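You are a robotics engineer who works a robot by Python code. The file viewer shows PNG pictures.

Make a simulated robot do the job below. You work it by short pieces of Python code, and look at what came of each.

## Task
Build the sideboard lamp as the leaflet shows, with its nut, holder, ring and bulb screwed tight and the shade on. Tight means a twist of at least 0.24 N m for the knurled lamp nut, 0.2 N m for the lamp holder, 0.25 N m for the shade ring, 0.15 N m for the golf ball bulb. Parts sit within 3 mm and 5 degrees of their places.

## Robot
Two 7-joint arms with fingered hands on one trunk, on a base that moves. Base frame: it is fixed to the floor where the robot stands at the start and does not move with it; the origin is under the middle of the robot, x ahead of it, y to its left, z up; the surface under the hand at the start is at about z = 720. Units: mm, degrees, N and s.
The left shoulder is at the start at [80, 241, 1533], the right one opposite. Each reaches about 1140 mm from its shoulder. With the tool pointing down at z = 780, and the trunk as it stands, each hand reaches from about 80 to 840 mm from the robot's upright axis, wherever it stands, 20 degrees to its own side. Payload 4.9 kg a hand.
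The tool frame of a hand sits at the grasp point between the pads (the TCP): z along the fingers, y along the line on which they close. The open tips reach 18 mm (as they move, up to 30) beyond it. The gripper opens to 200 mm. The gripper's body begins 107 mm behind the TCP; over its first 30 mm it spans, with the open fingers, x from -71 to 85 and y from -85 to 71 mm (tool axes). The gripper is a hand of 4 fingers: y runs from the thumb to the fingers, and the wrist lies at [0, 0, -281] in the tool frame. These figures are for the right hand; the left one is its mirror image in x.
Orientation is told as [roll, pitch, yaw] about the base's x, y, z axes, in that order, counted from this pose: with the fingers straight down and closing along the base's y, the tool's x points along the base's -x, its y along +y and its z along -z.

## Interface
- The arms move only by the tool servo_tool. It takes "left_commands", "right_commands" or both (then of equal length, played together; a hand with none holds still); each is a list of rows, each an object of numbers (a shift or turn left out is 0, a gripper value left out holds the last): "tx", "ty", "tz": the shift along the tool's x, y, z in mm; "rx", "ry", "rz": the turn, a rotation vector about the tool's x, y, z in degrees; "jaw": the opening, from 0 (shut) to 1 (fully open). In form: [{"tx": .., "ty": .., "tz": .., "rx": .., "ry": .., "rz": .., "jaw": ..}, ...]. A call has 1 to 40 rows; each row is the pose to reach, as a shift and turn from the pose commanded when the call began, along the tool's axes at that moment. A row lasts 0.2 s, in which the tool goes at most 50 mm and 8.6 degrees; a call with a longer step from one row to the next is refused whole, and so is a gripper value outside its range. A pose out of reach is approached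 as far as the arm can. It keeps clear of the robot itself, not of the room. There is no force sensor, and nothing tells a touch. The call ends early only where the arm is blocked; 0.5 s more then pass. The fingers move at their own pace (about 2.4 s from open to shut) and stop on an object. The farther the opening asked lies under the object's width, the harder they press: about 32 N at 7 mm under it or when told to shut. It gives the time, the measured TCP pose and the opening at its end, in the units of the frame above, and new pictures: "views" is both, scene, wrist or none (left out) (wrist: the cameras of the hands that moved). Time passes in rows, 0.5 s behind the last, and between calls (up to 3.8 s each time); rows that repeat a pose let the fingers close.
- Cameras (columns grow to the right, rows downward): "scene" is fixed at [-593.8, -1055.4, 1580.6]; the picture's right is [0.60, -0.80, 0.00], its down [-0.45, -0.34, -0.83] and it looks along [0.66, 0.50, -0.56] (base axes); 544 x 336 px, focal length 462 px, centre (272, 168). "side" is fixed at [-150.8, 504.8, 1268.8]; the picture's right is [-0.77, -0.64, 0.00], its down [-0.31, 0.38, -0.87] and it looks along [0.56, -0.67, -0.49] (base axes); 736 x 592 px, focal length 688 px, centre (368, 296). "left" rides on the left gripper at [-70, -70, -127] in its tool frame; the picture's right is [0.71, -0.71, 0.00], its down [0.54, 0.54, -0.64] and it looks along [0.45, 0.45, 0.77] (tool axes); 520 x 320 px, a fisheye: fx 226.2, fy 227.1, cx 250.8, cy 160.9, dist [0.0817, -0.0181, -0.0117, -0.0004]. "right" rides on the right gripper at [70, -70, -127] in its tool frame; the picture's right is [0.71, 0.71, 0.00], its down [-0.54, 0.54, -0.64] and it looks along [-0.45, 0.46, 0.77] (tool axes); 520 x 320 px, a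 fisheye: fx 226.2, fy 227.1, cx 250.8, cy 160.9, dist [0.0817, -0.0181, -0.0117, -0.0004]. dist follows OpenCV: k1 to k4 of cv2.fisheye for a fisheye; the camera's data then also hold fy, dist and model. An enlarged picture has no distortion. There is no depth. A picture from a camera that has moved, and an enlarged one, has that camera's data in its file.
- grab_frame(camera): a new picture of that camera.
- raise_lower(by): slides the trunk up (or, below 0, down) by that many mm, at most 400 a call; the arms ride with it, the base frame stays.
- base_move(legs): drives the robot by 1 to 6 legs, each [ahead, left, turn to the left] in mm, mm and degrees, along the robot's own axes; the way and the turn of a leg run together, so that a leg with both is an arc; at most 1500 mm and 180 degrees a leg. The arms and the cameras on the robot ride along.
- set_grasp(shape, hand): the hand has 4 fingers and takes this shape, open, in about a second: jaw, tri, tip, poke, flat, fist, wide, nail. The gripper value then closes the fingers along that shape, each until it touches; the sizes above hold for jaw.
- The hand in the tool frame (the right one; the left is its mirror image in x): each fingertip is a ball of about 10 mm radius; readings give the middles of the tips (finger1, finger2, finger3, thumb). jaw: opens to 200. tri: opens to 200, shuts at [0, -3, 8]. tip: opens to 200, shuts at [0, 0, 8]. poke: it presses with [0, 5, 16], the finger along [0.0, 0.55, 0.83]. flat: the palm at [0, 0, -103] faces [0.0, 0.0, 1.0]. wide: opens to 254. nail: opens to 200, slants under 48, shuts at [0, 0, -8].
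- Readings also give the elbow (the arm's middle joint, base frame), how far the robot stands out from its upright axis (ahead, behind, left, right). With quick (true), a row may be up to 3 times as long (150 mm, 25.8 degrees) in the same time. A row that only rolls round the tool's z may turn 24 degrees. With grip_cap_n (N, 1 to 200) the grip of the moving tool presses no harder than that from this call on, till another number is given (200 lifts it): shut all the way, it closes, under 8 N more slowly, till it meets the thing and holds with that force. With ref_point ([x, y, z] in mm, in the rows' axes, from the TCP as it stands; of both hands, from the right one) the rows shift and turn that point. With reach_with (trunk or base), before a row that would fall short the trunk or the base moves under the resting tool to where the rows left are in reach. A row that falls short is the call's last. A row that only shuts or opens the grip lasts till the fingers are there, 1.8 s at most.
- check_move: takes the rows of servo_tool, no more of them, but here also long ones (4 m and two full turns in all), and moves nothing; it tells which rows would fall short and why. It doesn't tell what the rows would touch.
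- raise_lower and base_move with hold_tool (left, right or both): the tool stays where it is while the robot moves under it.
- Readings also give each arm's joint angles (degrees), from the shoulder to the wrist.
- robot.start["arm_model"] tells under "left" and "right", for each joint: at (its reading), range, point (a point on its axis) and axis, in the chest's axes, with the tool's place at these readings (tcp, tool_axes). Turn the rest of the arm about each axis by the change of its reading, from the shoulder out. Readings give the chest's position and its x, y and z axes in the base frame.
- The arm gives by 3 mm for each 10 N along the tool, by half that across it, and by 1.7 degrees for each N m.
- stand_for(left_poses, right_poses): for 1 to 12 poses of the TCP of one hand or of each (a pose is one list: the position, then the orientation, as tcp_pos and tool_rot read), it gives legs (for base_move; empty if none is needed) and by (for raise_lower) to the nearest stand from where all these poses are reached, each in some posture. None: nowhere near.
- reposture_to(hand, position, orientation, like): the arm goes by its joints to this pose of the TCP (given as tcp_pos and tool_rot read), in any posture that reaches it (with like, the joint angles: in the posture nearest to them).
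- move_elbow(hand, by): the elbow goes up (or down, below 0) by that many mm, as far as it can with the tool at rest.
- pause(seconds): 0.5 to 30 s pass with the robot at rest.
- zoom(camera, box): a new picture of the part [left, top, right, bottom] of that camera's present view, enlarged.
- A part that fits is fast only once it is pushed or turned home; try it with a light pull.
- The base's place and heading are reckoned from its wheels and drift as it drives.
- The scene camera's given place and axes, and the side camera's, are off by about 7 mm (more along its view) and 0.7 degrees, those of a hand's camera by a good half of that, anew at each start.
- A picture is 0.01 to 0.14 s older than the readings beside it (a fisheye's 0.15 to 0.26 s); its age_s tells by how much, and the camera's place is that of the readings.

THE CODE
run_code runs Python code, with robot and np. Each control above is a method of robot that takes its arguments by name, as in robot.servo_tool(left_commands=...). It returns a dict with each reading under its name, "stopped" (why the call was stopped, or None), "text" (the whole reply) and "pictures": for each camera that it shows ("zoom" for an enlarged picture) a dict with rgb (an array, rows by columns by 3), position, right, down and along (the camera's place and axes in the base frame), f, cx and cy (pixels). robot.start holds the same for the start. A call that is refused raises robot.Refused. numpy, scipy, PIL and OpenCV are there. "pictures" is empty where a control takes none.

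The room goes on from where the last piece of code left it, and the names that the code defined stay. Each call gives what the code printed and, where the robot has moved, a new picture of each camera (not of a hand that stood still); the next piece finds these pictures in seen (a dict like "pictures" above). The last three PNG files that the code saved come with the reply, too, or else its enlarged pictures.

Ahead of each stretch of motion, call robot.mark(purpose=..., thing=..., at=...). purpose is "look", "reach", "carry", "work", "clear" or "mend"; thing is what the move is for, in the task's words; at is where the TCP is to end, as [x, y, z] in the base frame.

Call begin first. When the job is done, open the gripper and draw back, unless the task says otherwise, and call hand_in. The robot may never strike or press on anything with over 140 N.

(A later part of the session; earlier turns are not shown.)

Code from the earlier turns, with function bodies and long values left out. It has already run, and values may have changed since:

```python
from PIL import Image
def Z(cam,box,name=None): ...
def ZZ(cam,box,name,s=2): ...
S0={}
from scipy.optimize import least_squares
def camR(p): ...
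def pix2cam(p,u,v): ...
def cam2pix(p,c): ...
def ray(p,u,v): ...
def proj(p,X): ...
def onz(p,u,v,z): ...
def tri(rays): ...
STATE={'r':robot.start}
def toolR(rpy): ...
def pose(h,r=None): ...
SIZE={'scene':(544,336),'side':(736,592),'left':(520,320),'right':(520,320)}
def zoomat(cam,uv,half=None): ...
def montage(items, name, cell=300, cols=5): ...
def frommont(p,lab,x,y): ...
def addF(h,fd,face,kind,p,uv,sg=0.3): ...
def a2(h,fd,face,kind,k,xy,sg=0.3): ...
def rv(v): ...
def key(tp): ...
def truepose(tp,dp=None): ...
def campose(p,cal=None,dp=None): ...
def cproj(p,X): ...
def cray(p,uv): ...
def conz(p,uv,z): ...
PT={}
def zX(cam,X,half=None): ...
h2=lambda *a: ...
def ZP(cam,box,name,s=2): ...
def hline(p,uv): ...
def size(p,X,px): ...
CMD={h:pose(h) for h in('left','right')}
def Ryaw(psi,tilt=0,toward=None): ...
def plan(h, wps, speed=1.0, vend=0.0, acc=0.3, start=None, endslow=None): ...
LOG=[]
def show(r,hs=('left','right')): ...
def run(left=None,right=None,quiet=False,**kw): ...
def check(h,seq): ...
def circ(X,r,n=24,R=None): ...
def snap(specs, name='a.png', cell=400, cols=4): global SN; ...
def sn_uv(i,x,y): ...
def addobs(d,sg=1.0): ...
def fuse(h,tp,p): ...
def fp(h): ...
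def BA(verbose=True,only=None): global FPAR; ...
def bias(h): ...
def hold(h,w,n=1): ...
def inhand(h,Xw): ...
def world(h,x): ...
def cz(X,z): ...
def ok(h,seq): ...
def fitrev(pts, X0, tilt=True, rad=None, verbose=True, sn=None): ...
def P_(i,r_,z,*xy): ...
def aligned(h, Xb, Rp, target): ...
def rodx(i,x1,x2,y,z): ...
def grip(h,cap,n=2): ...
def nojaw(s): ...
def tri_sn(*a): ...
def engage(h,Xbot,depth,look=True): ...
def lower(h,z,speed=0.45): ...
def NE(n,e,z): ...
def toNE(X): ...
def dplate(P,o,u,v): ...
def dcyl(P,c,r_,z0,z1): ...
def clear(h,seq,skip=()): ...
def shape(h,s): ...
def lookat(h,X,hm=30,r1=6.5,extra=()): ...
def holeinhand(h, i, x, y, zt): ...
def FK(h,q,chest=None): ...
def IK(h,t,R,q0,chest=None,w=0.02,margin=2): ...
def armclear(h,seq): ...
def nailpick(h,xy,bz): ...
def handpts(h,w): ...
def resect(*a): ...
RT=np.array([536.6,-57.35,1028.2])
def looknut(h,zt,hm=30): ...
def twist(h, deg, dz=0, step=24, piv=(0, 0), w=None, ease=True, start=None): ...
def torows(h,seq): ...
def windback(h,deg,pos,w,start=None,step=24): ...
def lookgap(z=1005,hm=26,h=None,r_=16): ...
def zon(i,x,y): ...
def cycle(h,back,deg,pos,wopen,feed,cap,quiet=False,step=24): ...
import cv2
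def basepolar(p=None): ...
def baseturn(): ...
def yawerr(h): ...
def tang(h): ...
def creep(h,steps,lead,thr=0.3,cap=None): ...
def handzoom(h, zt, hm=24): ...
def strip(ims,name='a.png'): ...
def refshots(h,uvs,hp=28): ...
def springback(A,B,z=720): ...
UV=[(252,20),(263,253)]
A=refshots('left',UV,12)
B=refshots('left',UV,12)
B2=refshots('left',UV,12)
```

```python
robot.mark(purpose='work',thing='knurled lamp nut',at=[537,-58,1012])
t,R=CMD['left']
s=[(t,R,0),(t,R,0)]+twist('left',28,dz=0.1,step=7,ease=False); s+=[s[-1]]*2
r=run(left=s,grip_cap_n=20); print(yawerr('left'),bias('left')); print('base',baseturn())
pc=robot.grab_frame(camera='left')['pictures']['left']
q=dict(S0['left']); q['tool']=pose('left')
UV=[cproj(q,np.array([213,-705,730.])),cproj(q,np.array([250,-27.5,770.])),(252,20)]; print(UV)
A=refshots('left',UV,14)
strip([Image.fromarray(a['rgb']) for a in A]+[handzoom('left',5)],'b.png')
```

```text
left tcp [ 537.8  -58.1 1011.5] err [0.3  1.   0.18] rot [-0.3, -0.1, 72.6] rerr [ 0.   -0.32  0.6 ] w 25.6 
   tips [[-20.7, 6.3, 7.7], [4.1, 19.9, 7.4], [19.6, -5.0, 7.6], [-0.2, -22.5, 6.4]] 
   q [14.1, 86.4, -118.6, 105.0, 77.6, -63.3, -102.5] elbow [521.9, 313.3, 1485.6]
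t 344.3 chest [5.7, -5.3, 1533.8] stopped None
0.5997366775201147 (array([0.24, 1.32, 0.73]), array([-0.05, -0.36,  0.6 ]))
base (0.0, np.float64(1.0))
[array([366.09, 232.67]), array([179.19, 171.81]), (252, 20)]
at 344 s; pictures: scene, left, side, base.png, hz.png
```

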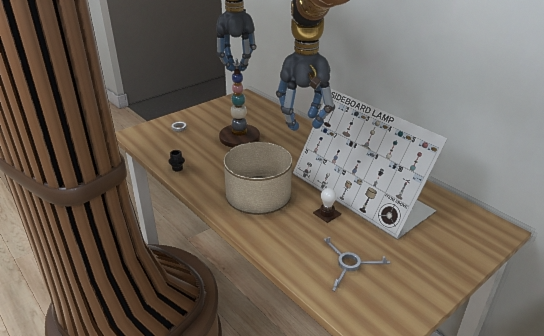

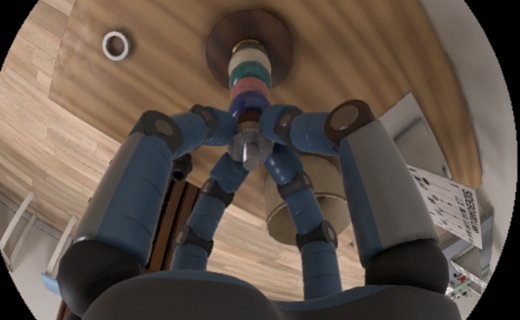

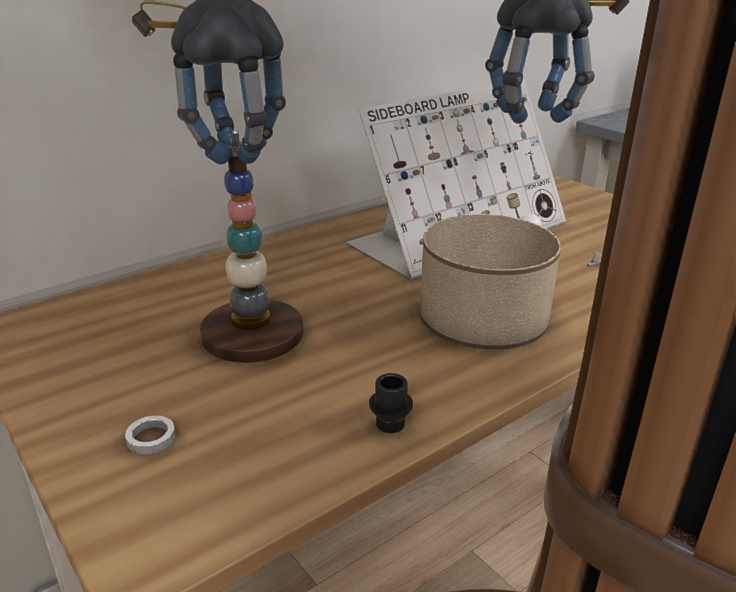

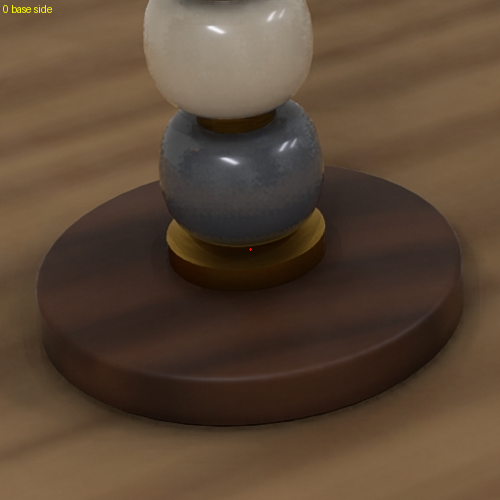

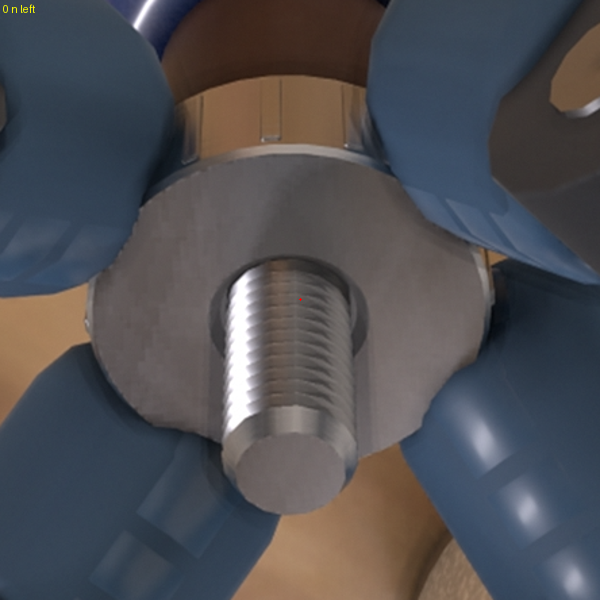

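```python
def springback(A,B,zs):
    obs=[]
    for a,b,z in zip(A,B,zs):
        f=lambda p:(lambda g:cv2.GaussianBlur(g,(0,0),1.5)-cv2.GaussianBlur(g,(0,0),15))(np.log(cv2.cvtColor(p['rgb'],cv2.COLOR_RGB2GRAY).astype(np.float32)+8))
        ga,gb=f(a),f(b); H=ga.shape[0]; m=H//4
        M=cv2.matchTemplate(gb,ga[m:-m,m:-m],cv2.TM_CCOEFF_NORMED); _,cc,_,(x,y)=cv2.minMaxLoc(M)
        sub=lambda u,v,w:0.5*(u-w)/(u-2*v+w)
        dx=x-m+sub(M[y,x-1],M[y,x],M[y,x+1]); dy=y-m+sub(M[y-1,x],M[y,x],M[y+1,x])
        c=np.array([H/2,H/2]); X=np.asarray(conz(a,c,z)); o,d=cray(a,c+[dx,dy]); print('cc %.2f'%cc,np.round([dx,dy],1),X.round(0))
        if cc>0.6: obs.append((X,o,d))
    def res(x):
        out=[]
        for X,o,d in obs:
            v=X-o-x[:3]; v/=np.linalg.norm(v); out+=list(np.degrees(np.cross(rv(x[3:])@d,v))/0.015)
        return np.r_[out,x[:3]/0.8,x[3:5]/0.2]
    s=least_squares(res,np.zeros(6)); C=np.linalg.inv(s.jac.T@s.jac)
    print('camera moved',s.x.round(2),'yaw sd %.2f'%np.sqrt(C[5,5]),'-> %.2f Nm'%(-s.x[5]/1.7)); return s.x
UV=[(117,45),(252,18),(455,205),(440,135)]; ZS=[728,746,900,720]
A=refshots('left',UV,20)
robot.mark(purpose='clear',thing='knurled lamp nut',at=[537,-58,1012])
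r=run(left=hold('left',46,2)); print(yawerr('left'))
B=refshots('left',UV,20); springback(A,B,ZS)
strip([Image.fromarray(a['rgb']).resize((400,400)) for a in A],'b.png')
lookgap(h='left')
```

```text
left tcp [ 537.3  -57.1 1012.3] err [-0.2   2.    0.98] rot [-0.4, -0.1, 72.0] rerr [-0.03 -0.41 -0.  ] w 46.2 
   tips [[-32.6, 1.1, 8.1], [-0.1, 33.1, 8.4], [33.3, 0.0, 8.3], [0.0, -32.2, 7.8]] 
   q [14.1, 86.5, -118.6, 105.0, 77.6, -63.3, -103.2] elbow [521.1, 312.5, 1488.2]
t 345.8 chest [5.9, -3.8, 1533.4] stopped None
-0.00034906585045008543
cc 0.98 [10.7 16. ] [457. 182. 728.]
cc 0.99 [6.7 6.8] [593. -32. 746.]
cc 0.98 [14.2 -6.2] [ 546. -605.  900.]
cc 0.99 [12. -8.] [ 634. -589.  720.]
camera moved [ 0.24  1.63 -0.05 -0.07 -0.04 -0.41] yaw sd 0.01 -> 0.24 Nm
at 346 s; pictures: scene, left, side, b.png, a.png
```

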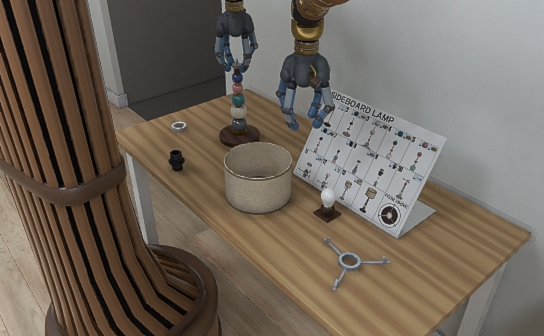

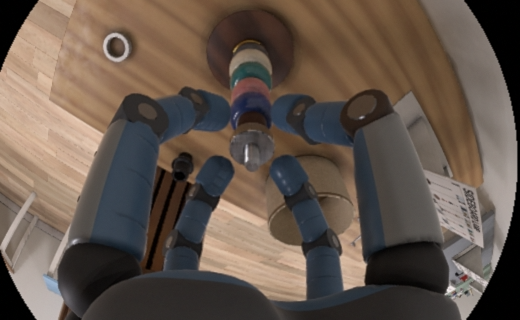

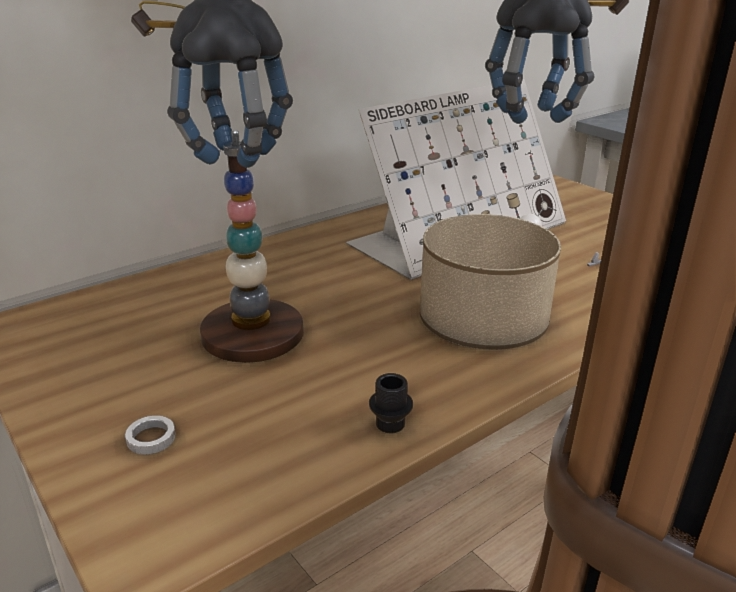

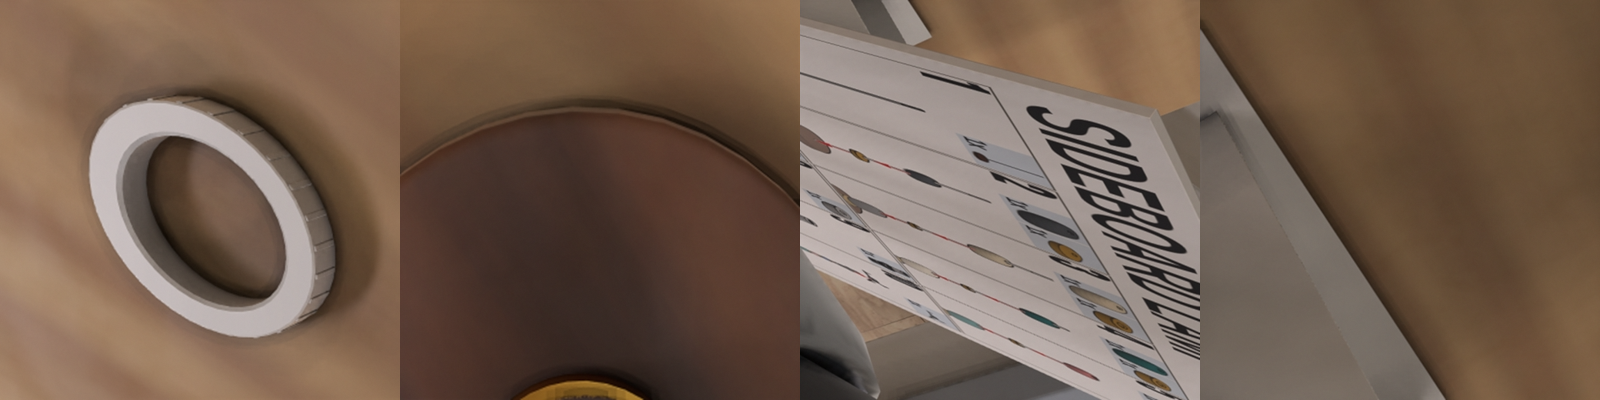

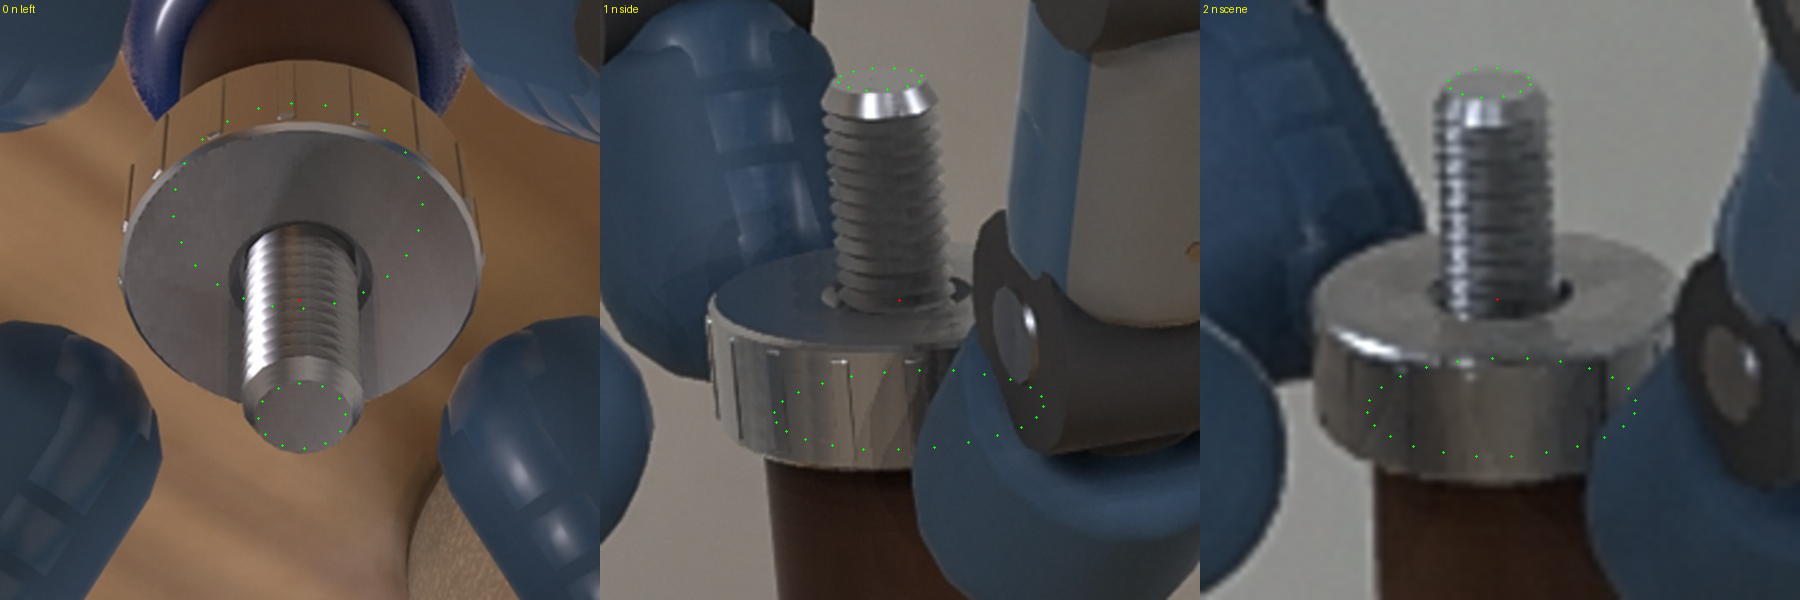

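```python
def mkref(h,Xs,hp=20):
    out=[]
    for X in Xs:
        q=dict(S0[h]); q['tool']=(CMD[h][0]+1e-1*0+BI0,CMD[h][1]); uv=cproj(q,np.array(X,float))
        W,H=SIZE[h]
        if not(hp*.7<uv[0]<W-hp*.7 and hp*.7<uv[1]<H-hp*.7): out.append(None); continue
        p=zoomat(h,uv,hp); p['tool']=q['tool']; out.append(p)
    return out
BI0=np.array([-0.83,1.77,1.23])
def givecam(h,ref,Xs,verbose=False,hp=20):
    new=mkref(h,Xs,hp); obs=[]
    f=lambda rgb:(lambda g:cv2.GaussianBlur(g,(0,0),1.5)-cv2.GaussianBlur(g,(0,0),15))(np.log(cv2.cvtColor(rgb,cv2.COLOR_RGB2GRAY).astype(np.float32)+8))
    for a,b,X in zip(ref,new,Xs):
        if a is None or b is None: continue
        H,Wd=a['rgb'].shape[:2]; C=np.array([[0,0],[Wd,0],[Wd,H],[0,H]],float)*0.6+[Wd*.2,H*.2]
        Q=np.array([cproj(b,np.asarray(conz(a,c,X[2]))) for c in C]); Hm=cv2.getPerspectiveTransform(C.astype(np.float32),Q.astype(np.float32))
        wb=cv2.warpPerspective(b['rgb'],Hm,(Wd,H),flags=cv2.INTER_LINEAR|cv2.WARP_INVERSE_MAP,borderMode=cv2.BORDER_REPLICATE)
        ga,gb=f(a['rgb']),f(wb); m=H//4
        M=cv2.matchTemplate(gb,ga[m:-m,m:-m],cv2.TM_CCOEFF_NORMED); _,cc,_,(x,y)=cv2.minMaxLoc(M)
        if not(0<x<M.shape[1]-1 and 0<y<M.shape[0]-1): continue
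        sub=lambda u,v,w:0.5*(u-w)/(u-2*v+w)
        dx=x-m+sub(M[y,x-1],M[y,x],M[y,x+1]); dy=y-m+sub(M[y-1,x],M[y,x],M[y+1,x])
        c=np.array([Wd/2,H/2]); P=np.asarray(conz(a,c,X[2])); o,d=cray(b,cproj(b,np.asarray(conz(a,c+[dx,dy],X[2]))))
        if verbose: print('cc %.2f'%cc,np.round([dx,dy],1),P.round(0))
        if cc>0.7: obs.append((P,o,d))
    def res(x):
        out=[]
        for X,o,d in obs:
            v=X-o-x[:3]; v/=np.linalg.norm(v); out+=list(np.degrees(np.cross(rv(x[3:])@d,v))/0.02)
        return np.r_[out,x[:3]/1.0,x[3:5]/0.2,x[5]/10]
    s=least_squares(res,np.zeros(6),loss='soft_l1'); C=np.linalg.inv(s.jac.T@s.jac)
    print('  n',len(obs),'cam',s.x.round(2),'sd %.2f'%np.sqrt(C[5,5]),'rms %.1f'%np.sqrt(np.mean(s.fun**2)),'-> %.2f Nm'%(s.x[5]/1.7)); return s.x[5]/1.7
GX=[(457,182,728),(593,-32,746),(546,-605,900),(634,-589,720)]
REF=mkref('left',GX)
robot.mark(purpose='work',thing='knurled lamp nut',at=[537,-58,1012])
t,R=CMD['left']
s=[(t,R,0),(t,R,0)]+twist('left',4,step=4,ease=False); s+=[s[-1]]
r=run(left=s,grip_cap_n=13,quiet=True); print(yawerr('left'),tang('left'),r['left_fingertips']); T=givecam('left',REF,GX,True)
HZ=[handzoom('left',5)]
```

```text
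0.2003486596942707 -1.1999999999999997 [[-21.8, 1.6, 8.1], [1.2, 23.4, 8.9], [23.2, -1.9, 8.0], [-0.1, -22.0, 7.9]]
cc 0.99 [-5.  -4.6] [459. 188. 728.]
cc 0.99 [ 1.3 -3.2] [591. -34. 746.]
cc 0.94 [-8.3  3. ] [ 546. -629.  900.]
cc 1.00 [0. 2.] [ 642. -590.  720.]
  n 4 cam [ 1.77  0.8  -1.59 -0.12  0.33  0.13] sd 0.03 rms 1.0 -> 0.08 Nm
at 348 s; pictures: scene, left, side, hz.png
```

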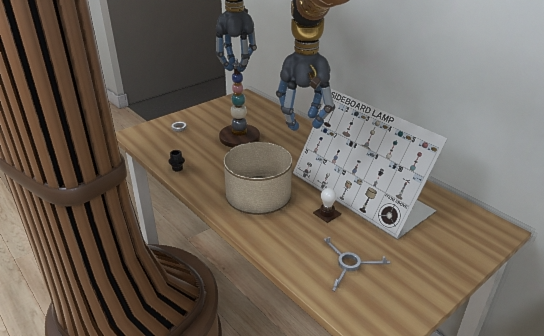

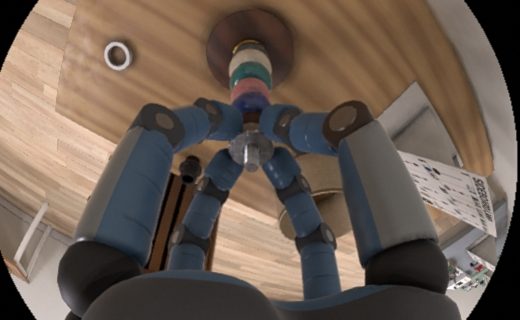

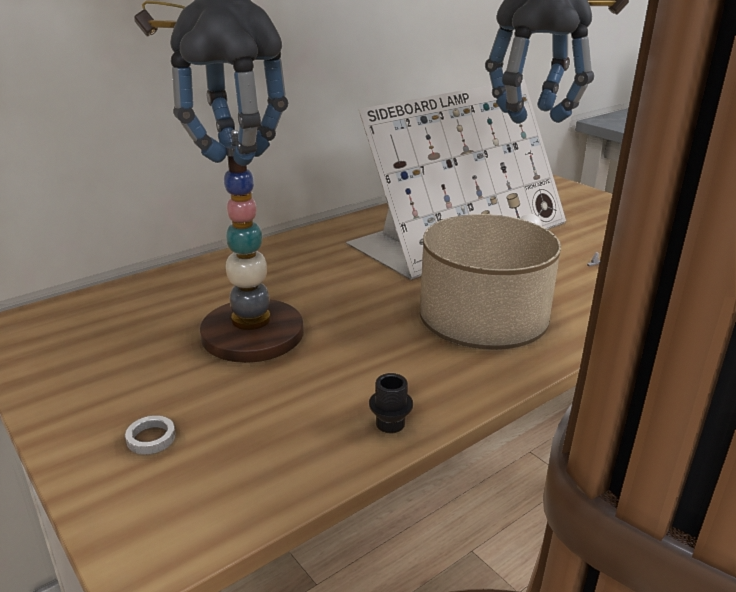

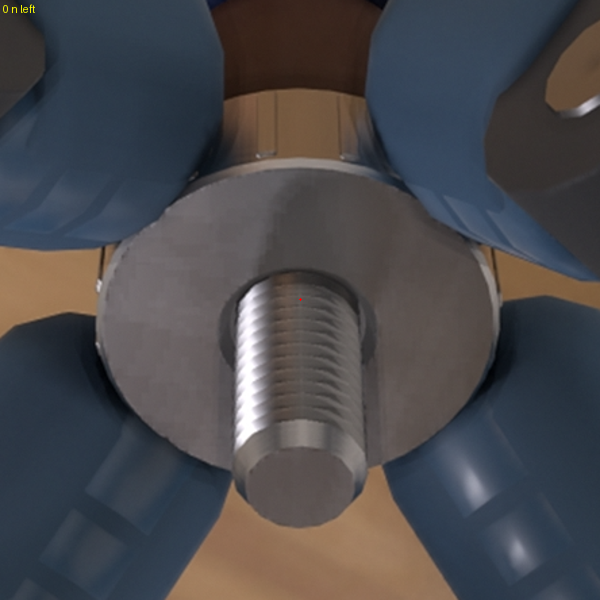

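```python
for k in range(3):
    s=twist('left',4,step=4,ease=False); s+=[s[-1]]
    r=run(left=s,quiet=True); print('yawerr %.2f tang %.2f'%(yawerr('left'),tang('left')),r['left_fingertips']); T=givecam('left',REF,GX)
    HZ.append(handzoom('left',5))
    if T>0.36 or tang('left')<-3: break
strip([i.resize((450,450)) for i in HZ])
```

```text
yawerr 0.20 tang -1.57 [[-20.9, 2.3, 7.7], [2.2, 23.2, 8.0], [23.1, -1.8, 7.2], [0.0, -21.4, 8.4]]
  n 3 cam [-0.37  1.27 -0.72 -0.02  0.23  1.84] sd 0.03 rms 0.9 -> 1.08 Nm
at 348 s; pictures: scene, left, side, hz.png, a.png
```

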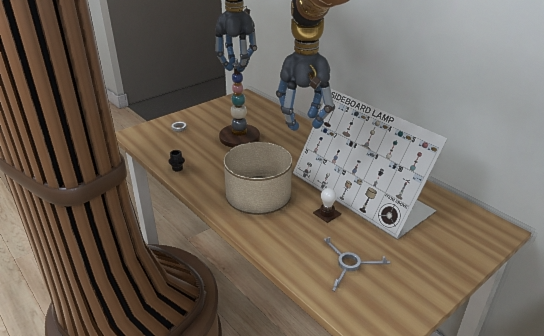

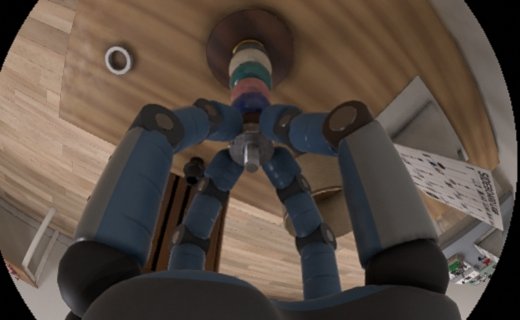

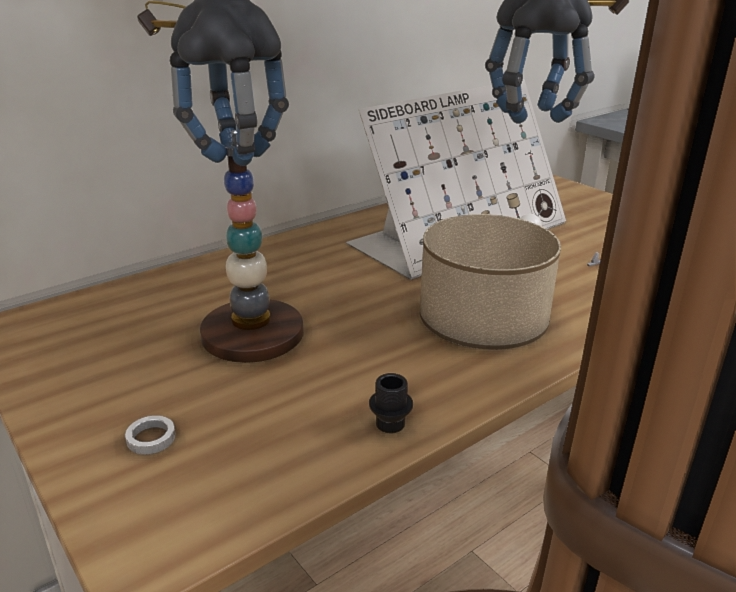

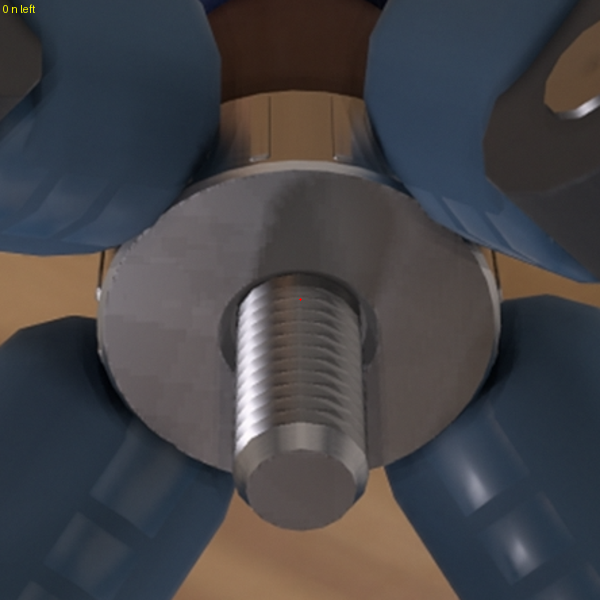

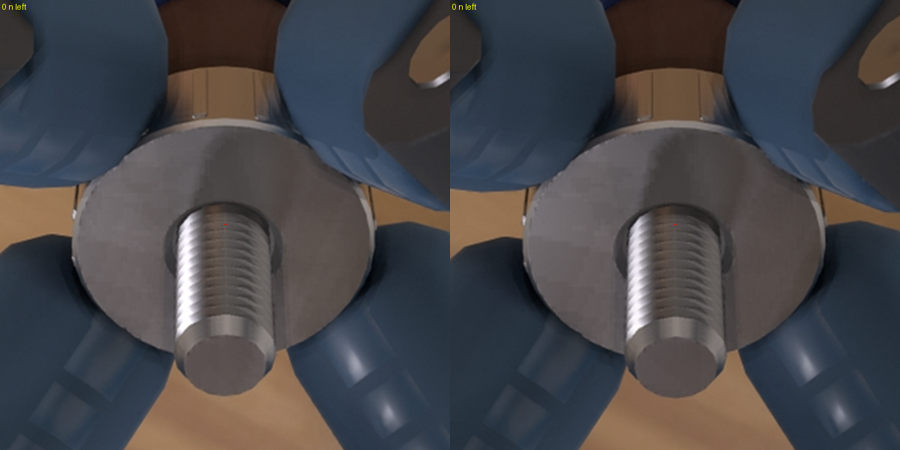

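```python
print([l[1]['time_s'] for l in LOG[-16:]])
def rest(sec=0.5):
    STATE['r']=robot.pause(seconds=sec); return STATE['r']
rest(); print(STATE['r']['time_s'],yawerr('left'),tang('left')); T=givecam('left',REF,GX,True); HZ.append(handzoom('left',5)); strip([i.resize((450,450)) for i in HZ])
```

```text
[333.0, 333.7, 334.5, 335.2, 335.9, 336.8, 337.5, 338.2, 338.7, 339.4, 340.4, 341.6, 344.3, 345.8, 347.8, 348.4]
348.9 0.30052260877014764 -1.4
cc 0.98 [ -8.5 -11. ] [459. 188. 728.]
cc 0.96 [ 2.8 -7.9] [591. -34. 746.]
cc 0.82 [-19.6   2.8] [ 546. -629.  900.]
cc 1.00 [-2.1  2.1] [ 642. -590.  720.]
  n 4 cam [ 4.55  2.08 -2.86 -0.31  0.84  0.26] sd 0.03 rms 2.1 -> 0.15 Nm
at 349 s; pictures: scene, side, hz.png, a.png
```

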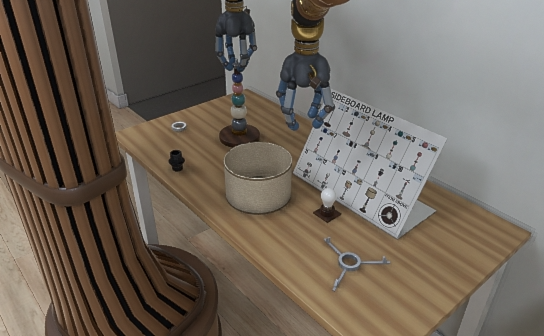

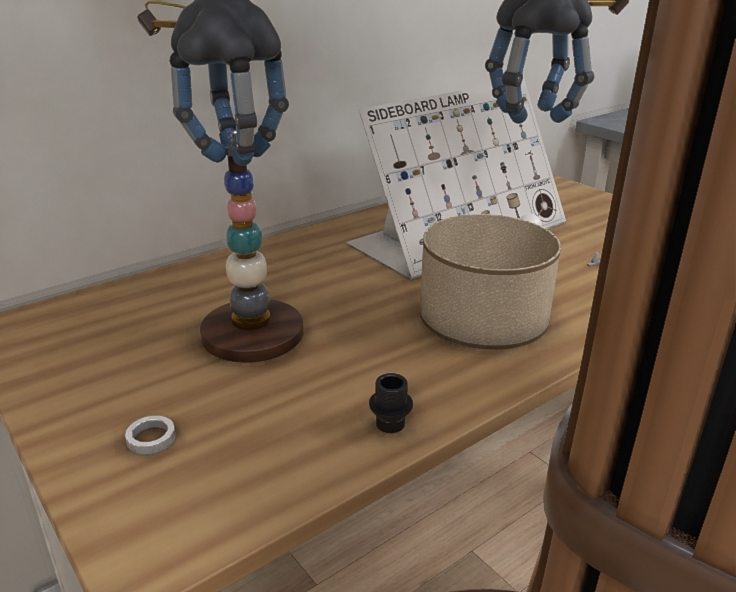

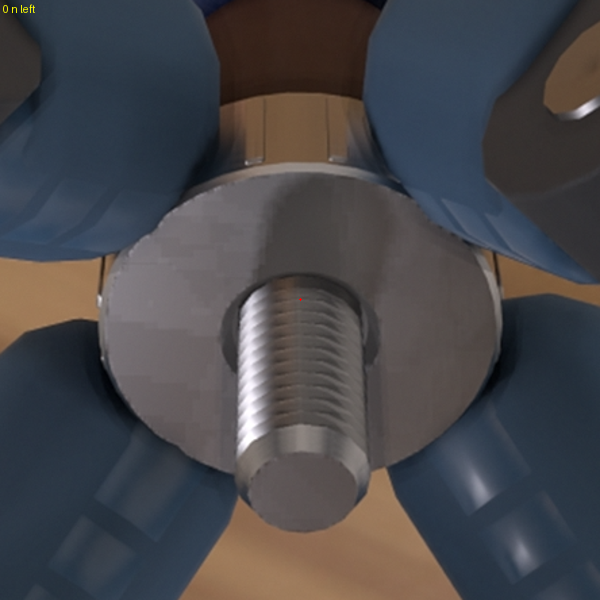

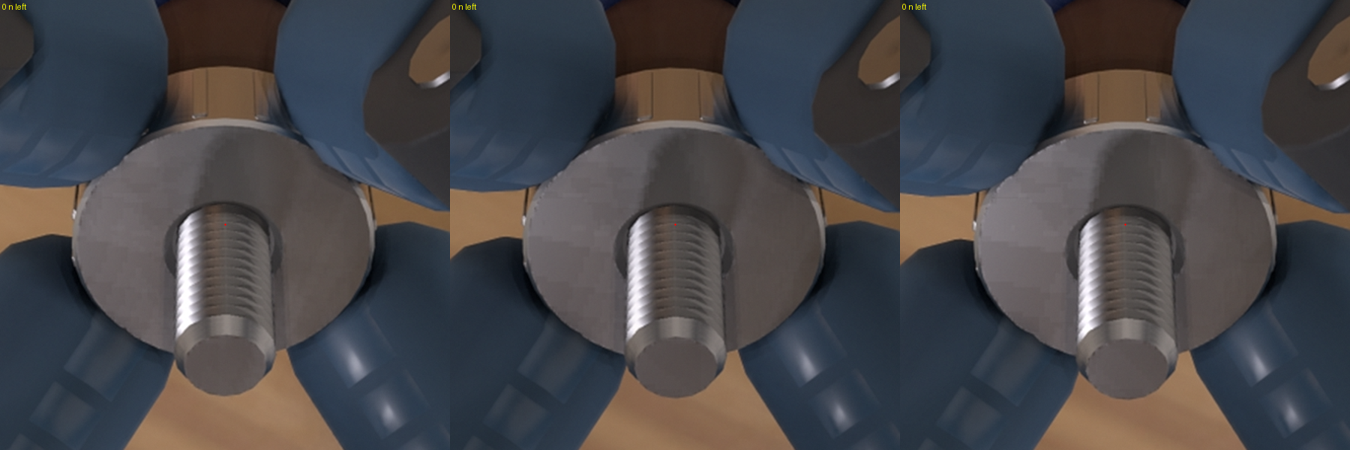

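```python
def sidenut():
    snap([('side','n',np.r_[RT[:2],1004],20)],name='hz.png',cell=450); return Image.open('hz.png').copy()
HZ=[handzoom('left',5).resize((450,450))]; SZ=[sidenut()]
for k in range(2):
    r=run(left=twist('left',10,step=5,ease=False),quiet=True); rest()
    print('yawerr %.2f tang %.2f'%(yawerr('left'),tang('left')),STATE['r']['left_fingertips'],bias('left'))
    HZ.append(handzoom('left',5).resize((450,450))); SZ.append(sidenut())
strip(HZ); strip(SZ,'b.png')
```

```text
yawerr 0.60 tang -1.43 [[-21.9, 2.5, 8.4], [2.3, 21.9, 6.9], [22.5, -0.9, 6.8], [0.0, -21.4, 8.4]] (array([-0.11,  2.22,  0.92]), array([-0.16,  0.13,  0.54]))
yawerr 0.80 tang -0.85 [[-21.7, 1.7, 8.3], [0.8, 21.5, 7.0], [22.5, -0.9, 6.8], [0.0, -22.4, 6.8]] (array([-0.46,  2.86, -0.24]), array([ 0.04, -0.03,  0.75]))
at 352 s; pictures: scene, left, side, hz.png, a.png, b.png
```

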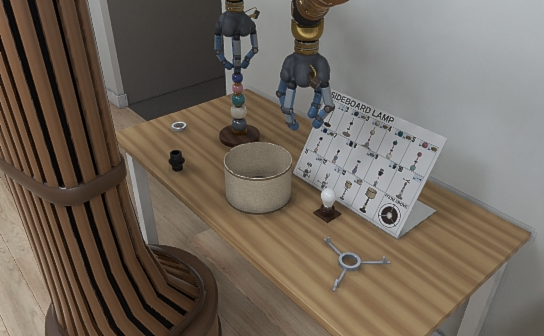

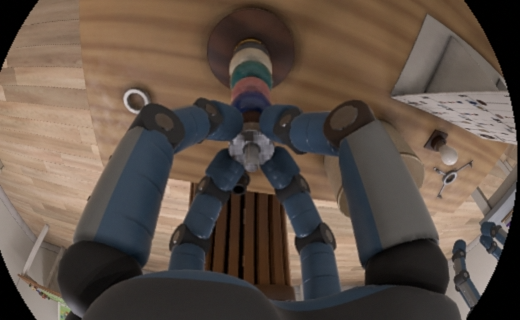

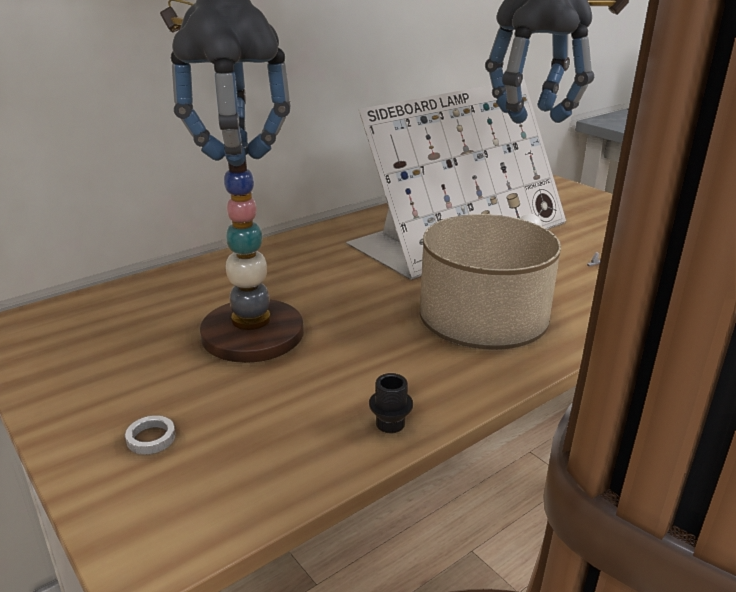

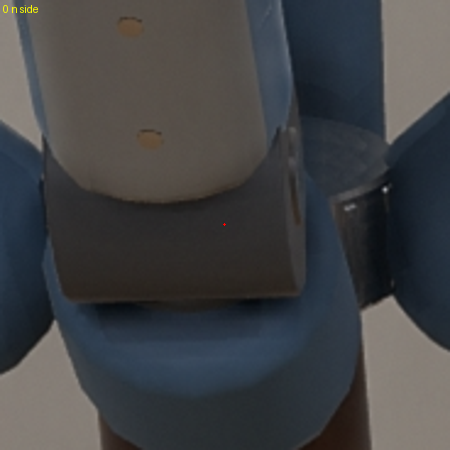

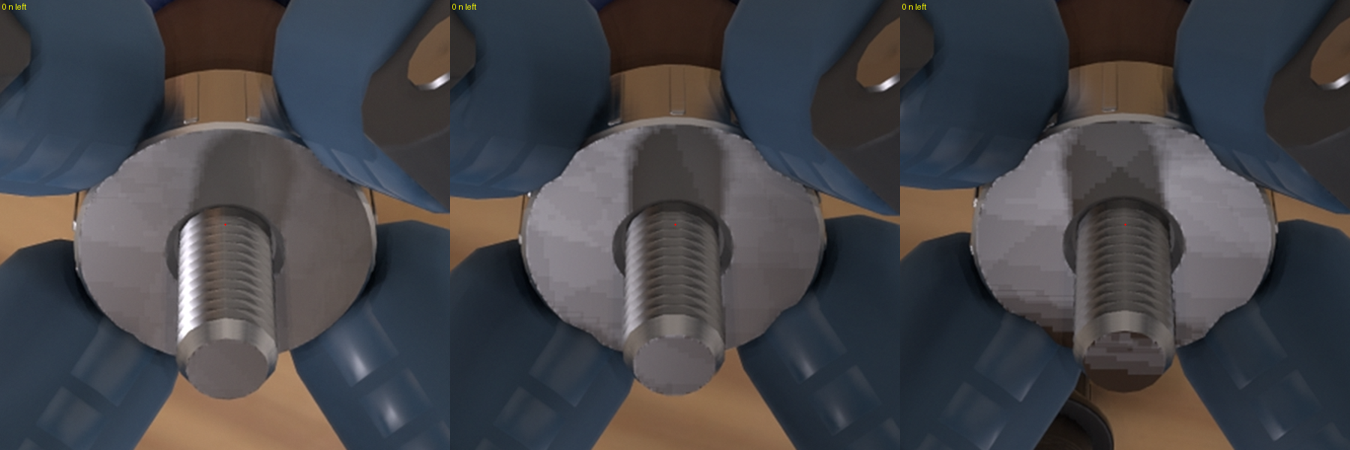

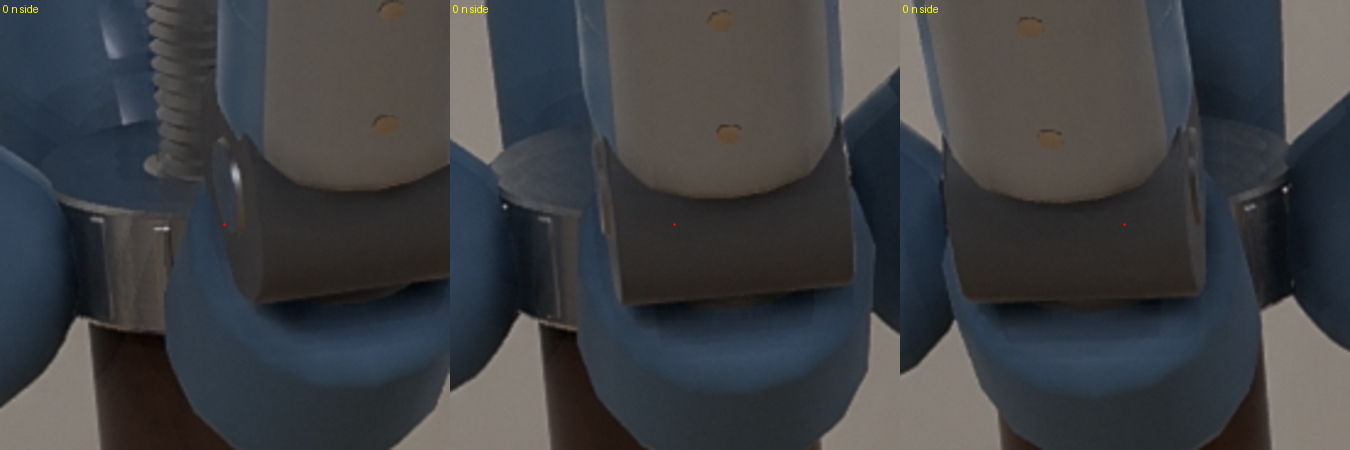

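```python
UV=[(252,18),(452,176),(440,60),(137,97),(455,115)]; ZS=[746,728,720,728,850]
A=refshots('left',UV,16)
robot.mark(purpose='clear',thing='knurled lamp nut',at=[537,-58,1012])
r=run(left=hold('left',46,1),quiet=True); rest(); print(yawerr('left'))
B=refshots('left',UV,16); springback(A,B,ZS)
strip([Image.fromarray(a['rgb']).resize((360,360)) for a in A],'b.png')
lookgap(h='left')
```

```text
0.09982534015087281
cc 0.99 [-1.  -7.2] [599. -58. 746.]
cc 0.98 [ 29.6 -21.8] [ 216. -724.  728.]
cc 0.99 [ 14. -28.] [ 567. -467.  720.]
cc 0.30 [8.7 7.7] [463. 178. 728.]
cc 0.89 [ 20.6 -27. ] [ 499. -422.  850.]
camera moved [-0.54 -0.35  0.76 -0.03  0.05 -0.71] yaw sd 0.02 -> 0.42 Nm
at 354 s; pictures: scene, left, side, b.png, a.png
```

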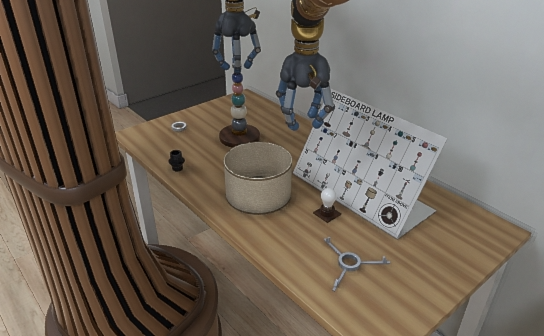

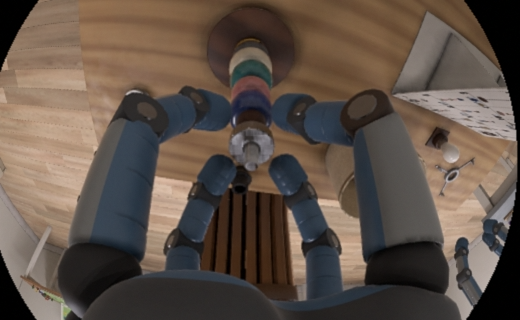

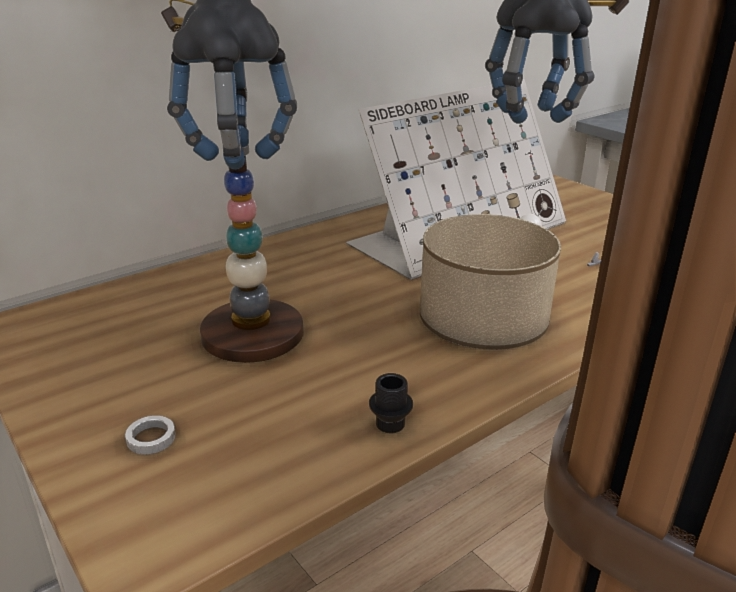

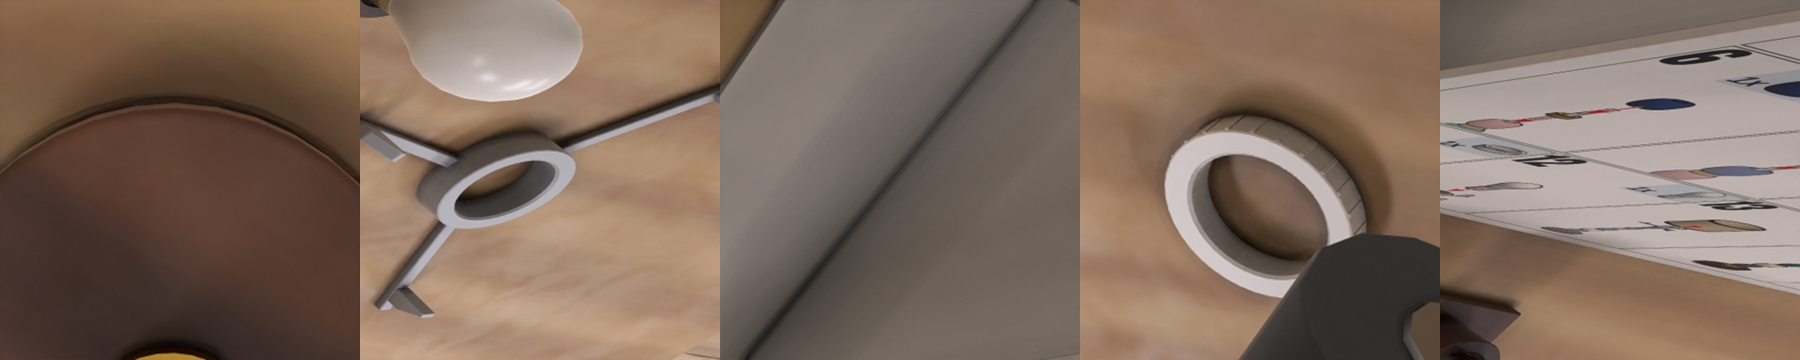

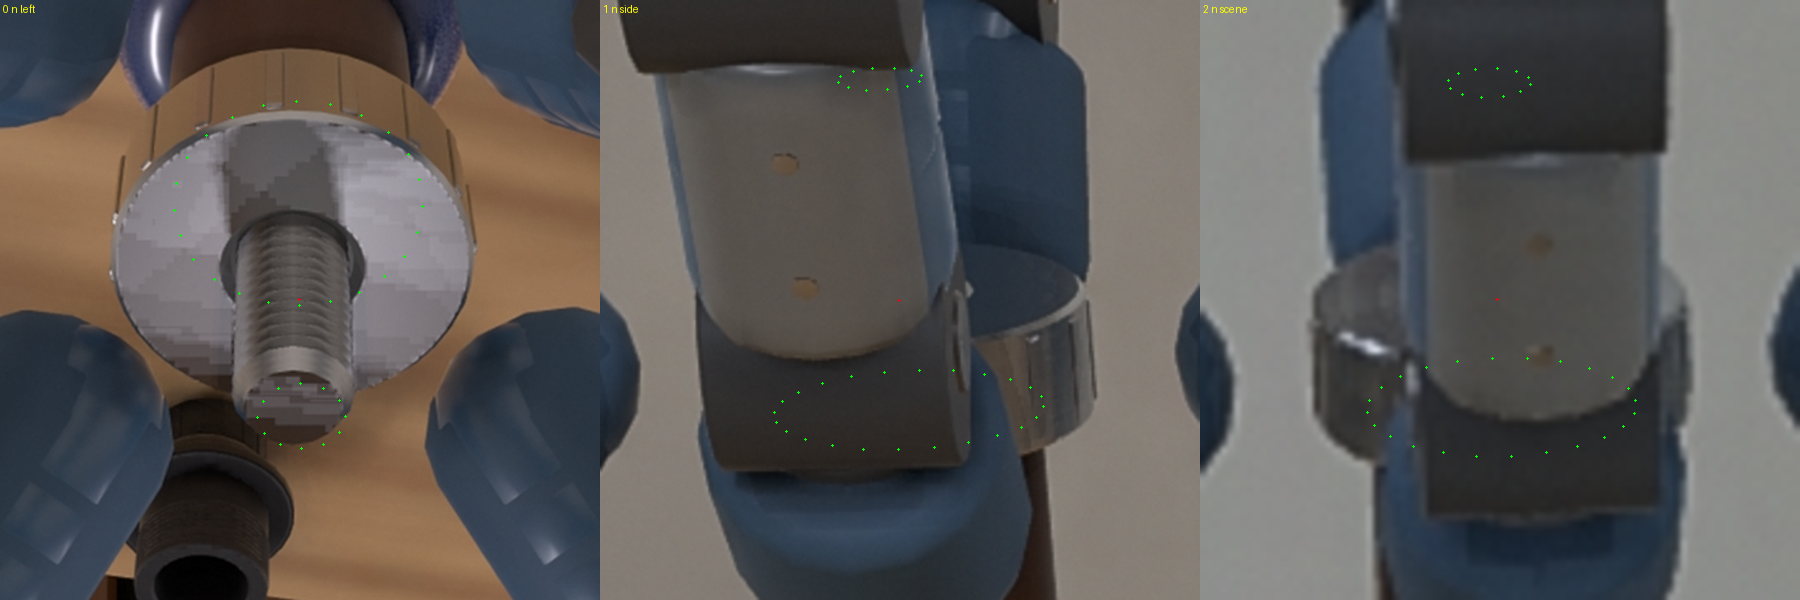

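```python
r=STATE['r']; print(r['chest position'],r['stands out'],r['trunk travel left (down, up)'])
for k in ('left','right'): print(k,[j['range'] for j in robot.start['arm_model'][k]['joints']] if 'joints' in robot.start['arm_model'][k] else robot.start['arm_model'][k])
Xh=PT['holder']; print(Xh)
snap([('side','h',Xh-[0,0,30],48,[circ(Xh,19.5,24),circ(np.r_[Xh[:2],753],26.5,24),circ(np.r_[Xh[:2],720],18,24)]),('scene','h',Xh-[0,0,30],48,[circ(Xh,19.5,24),circ(np.r_[Xh[:2],753],26.5,24),circ(np.r_[Xh[:2],720],18,24)])],cell=800)
```

```text
[5.0, -4.4, 1535.9] [665.0, 300.0, 378.0, 773.0] [-551.0, 289.0]
left {'at': [-16.87, 22.33, 2.78, 92.24, -1.18, -114.36, 103.8], 'range': [[-107.0, 107.0], [-66.0, 124.0], [-147.0, 147.0], [2.0, 147.0], [-164.0, 164.0], [-115.0, 115.0], [-172.0, 172.0]], 'point': [[73.4, 243.4, 110.4], [73.9, 243.2, 0.1], [123.1, 228.2, -123.8], [275.2, 184.1, -397.0], [408.3, 150.6, -379.2], [655.8, 89.8, -261.6], [656.3, 89.6, -331.6]], 'axis': [[-0.004, 0.0015, 1.0], [-0.2902, -0.957, 0.0003], [-0.3672, 0.1116, 0.9234], [-0.2469, -0.9688, 0.0189], [-0.8817, 0.2166, -0.4191], [-0.2386, -0.9711, 0.0002], [-0.0071, 0.002, 1.0]], 'slides': [False, False, False, False, False, False, False], 'tcp': [657.8, 89.2, -542.3], 'tool_axes': [[-1.0, 0.0, -0.0071], [0.0001, 1.0, -0.002], [0.0071, -0.002, -1.0]]}
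right {'at': [56.27, 24.98, -45.33, 94.94, 18.86, -111.79, -96.48], 'range': [[-107.0, 107.0], [-66.0, 124.0], [-147.0, 147.0], [2.0, 147.0], [-164.0, 164.0], [-115.0, 115.0], [-172.0, 172.0]], 'point': [[73.4, -238.5, 111.1], [73.9, -238.7, 0.8], [105.8, -286.0, -120.6], [219.4, -401.9, -391.5], [354.2, -430.6, -377.8], [612.4, -459.8, -271.8], [612.9, -459.9, -341.8]], 'axis': [[0.004, -0.0015, -1.0], [-0.8317, -0.5553, -0.0025], [0.2381, -0.3525, -0.905], [-0.2279, -0.9261, 0.3008], [0.9201, -0.1038, 0.3777], [-0.1127, -0.9936, 0.0015], [0.0068, -0.0023, -1.0]], 'slides': [False, False, False, False, False, False, False], 'tcp': [614.3, -460.4, -552.5], 'tool_axes': [[-1.0, -0.0003, -0.0068], [-0.0002, 1.0, -0.0023], [0.0068, -0.0023, -1.0]]}
[250.53 -28.04 783.27]
at 354 s; pictures: a.png
```

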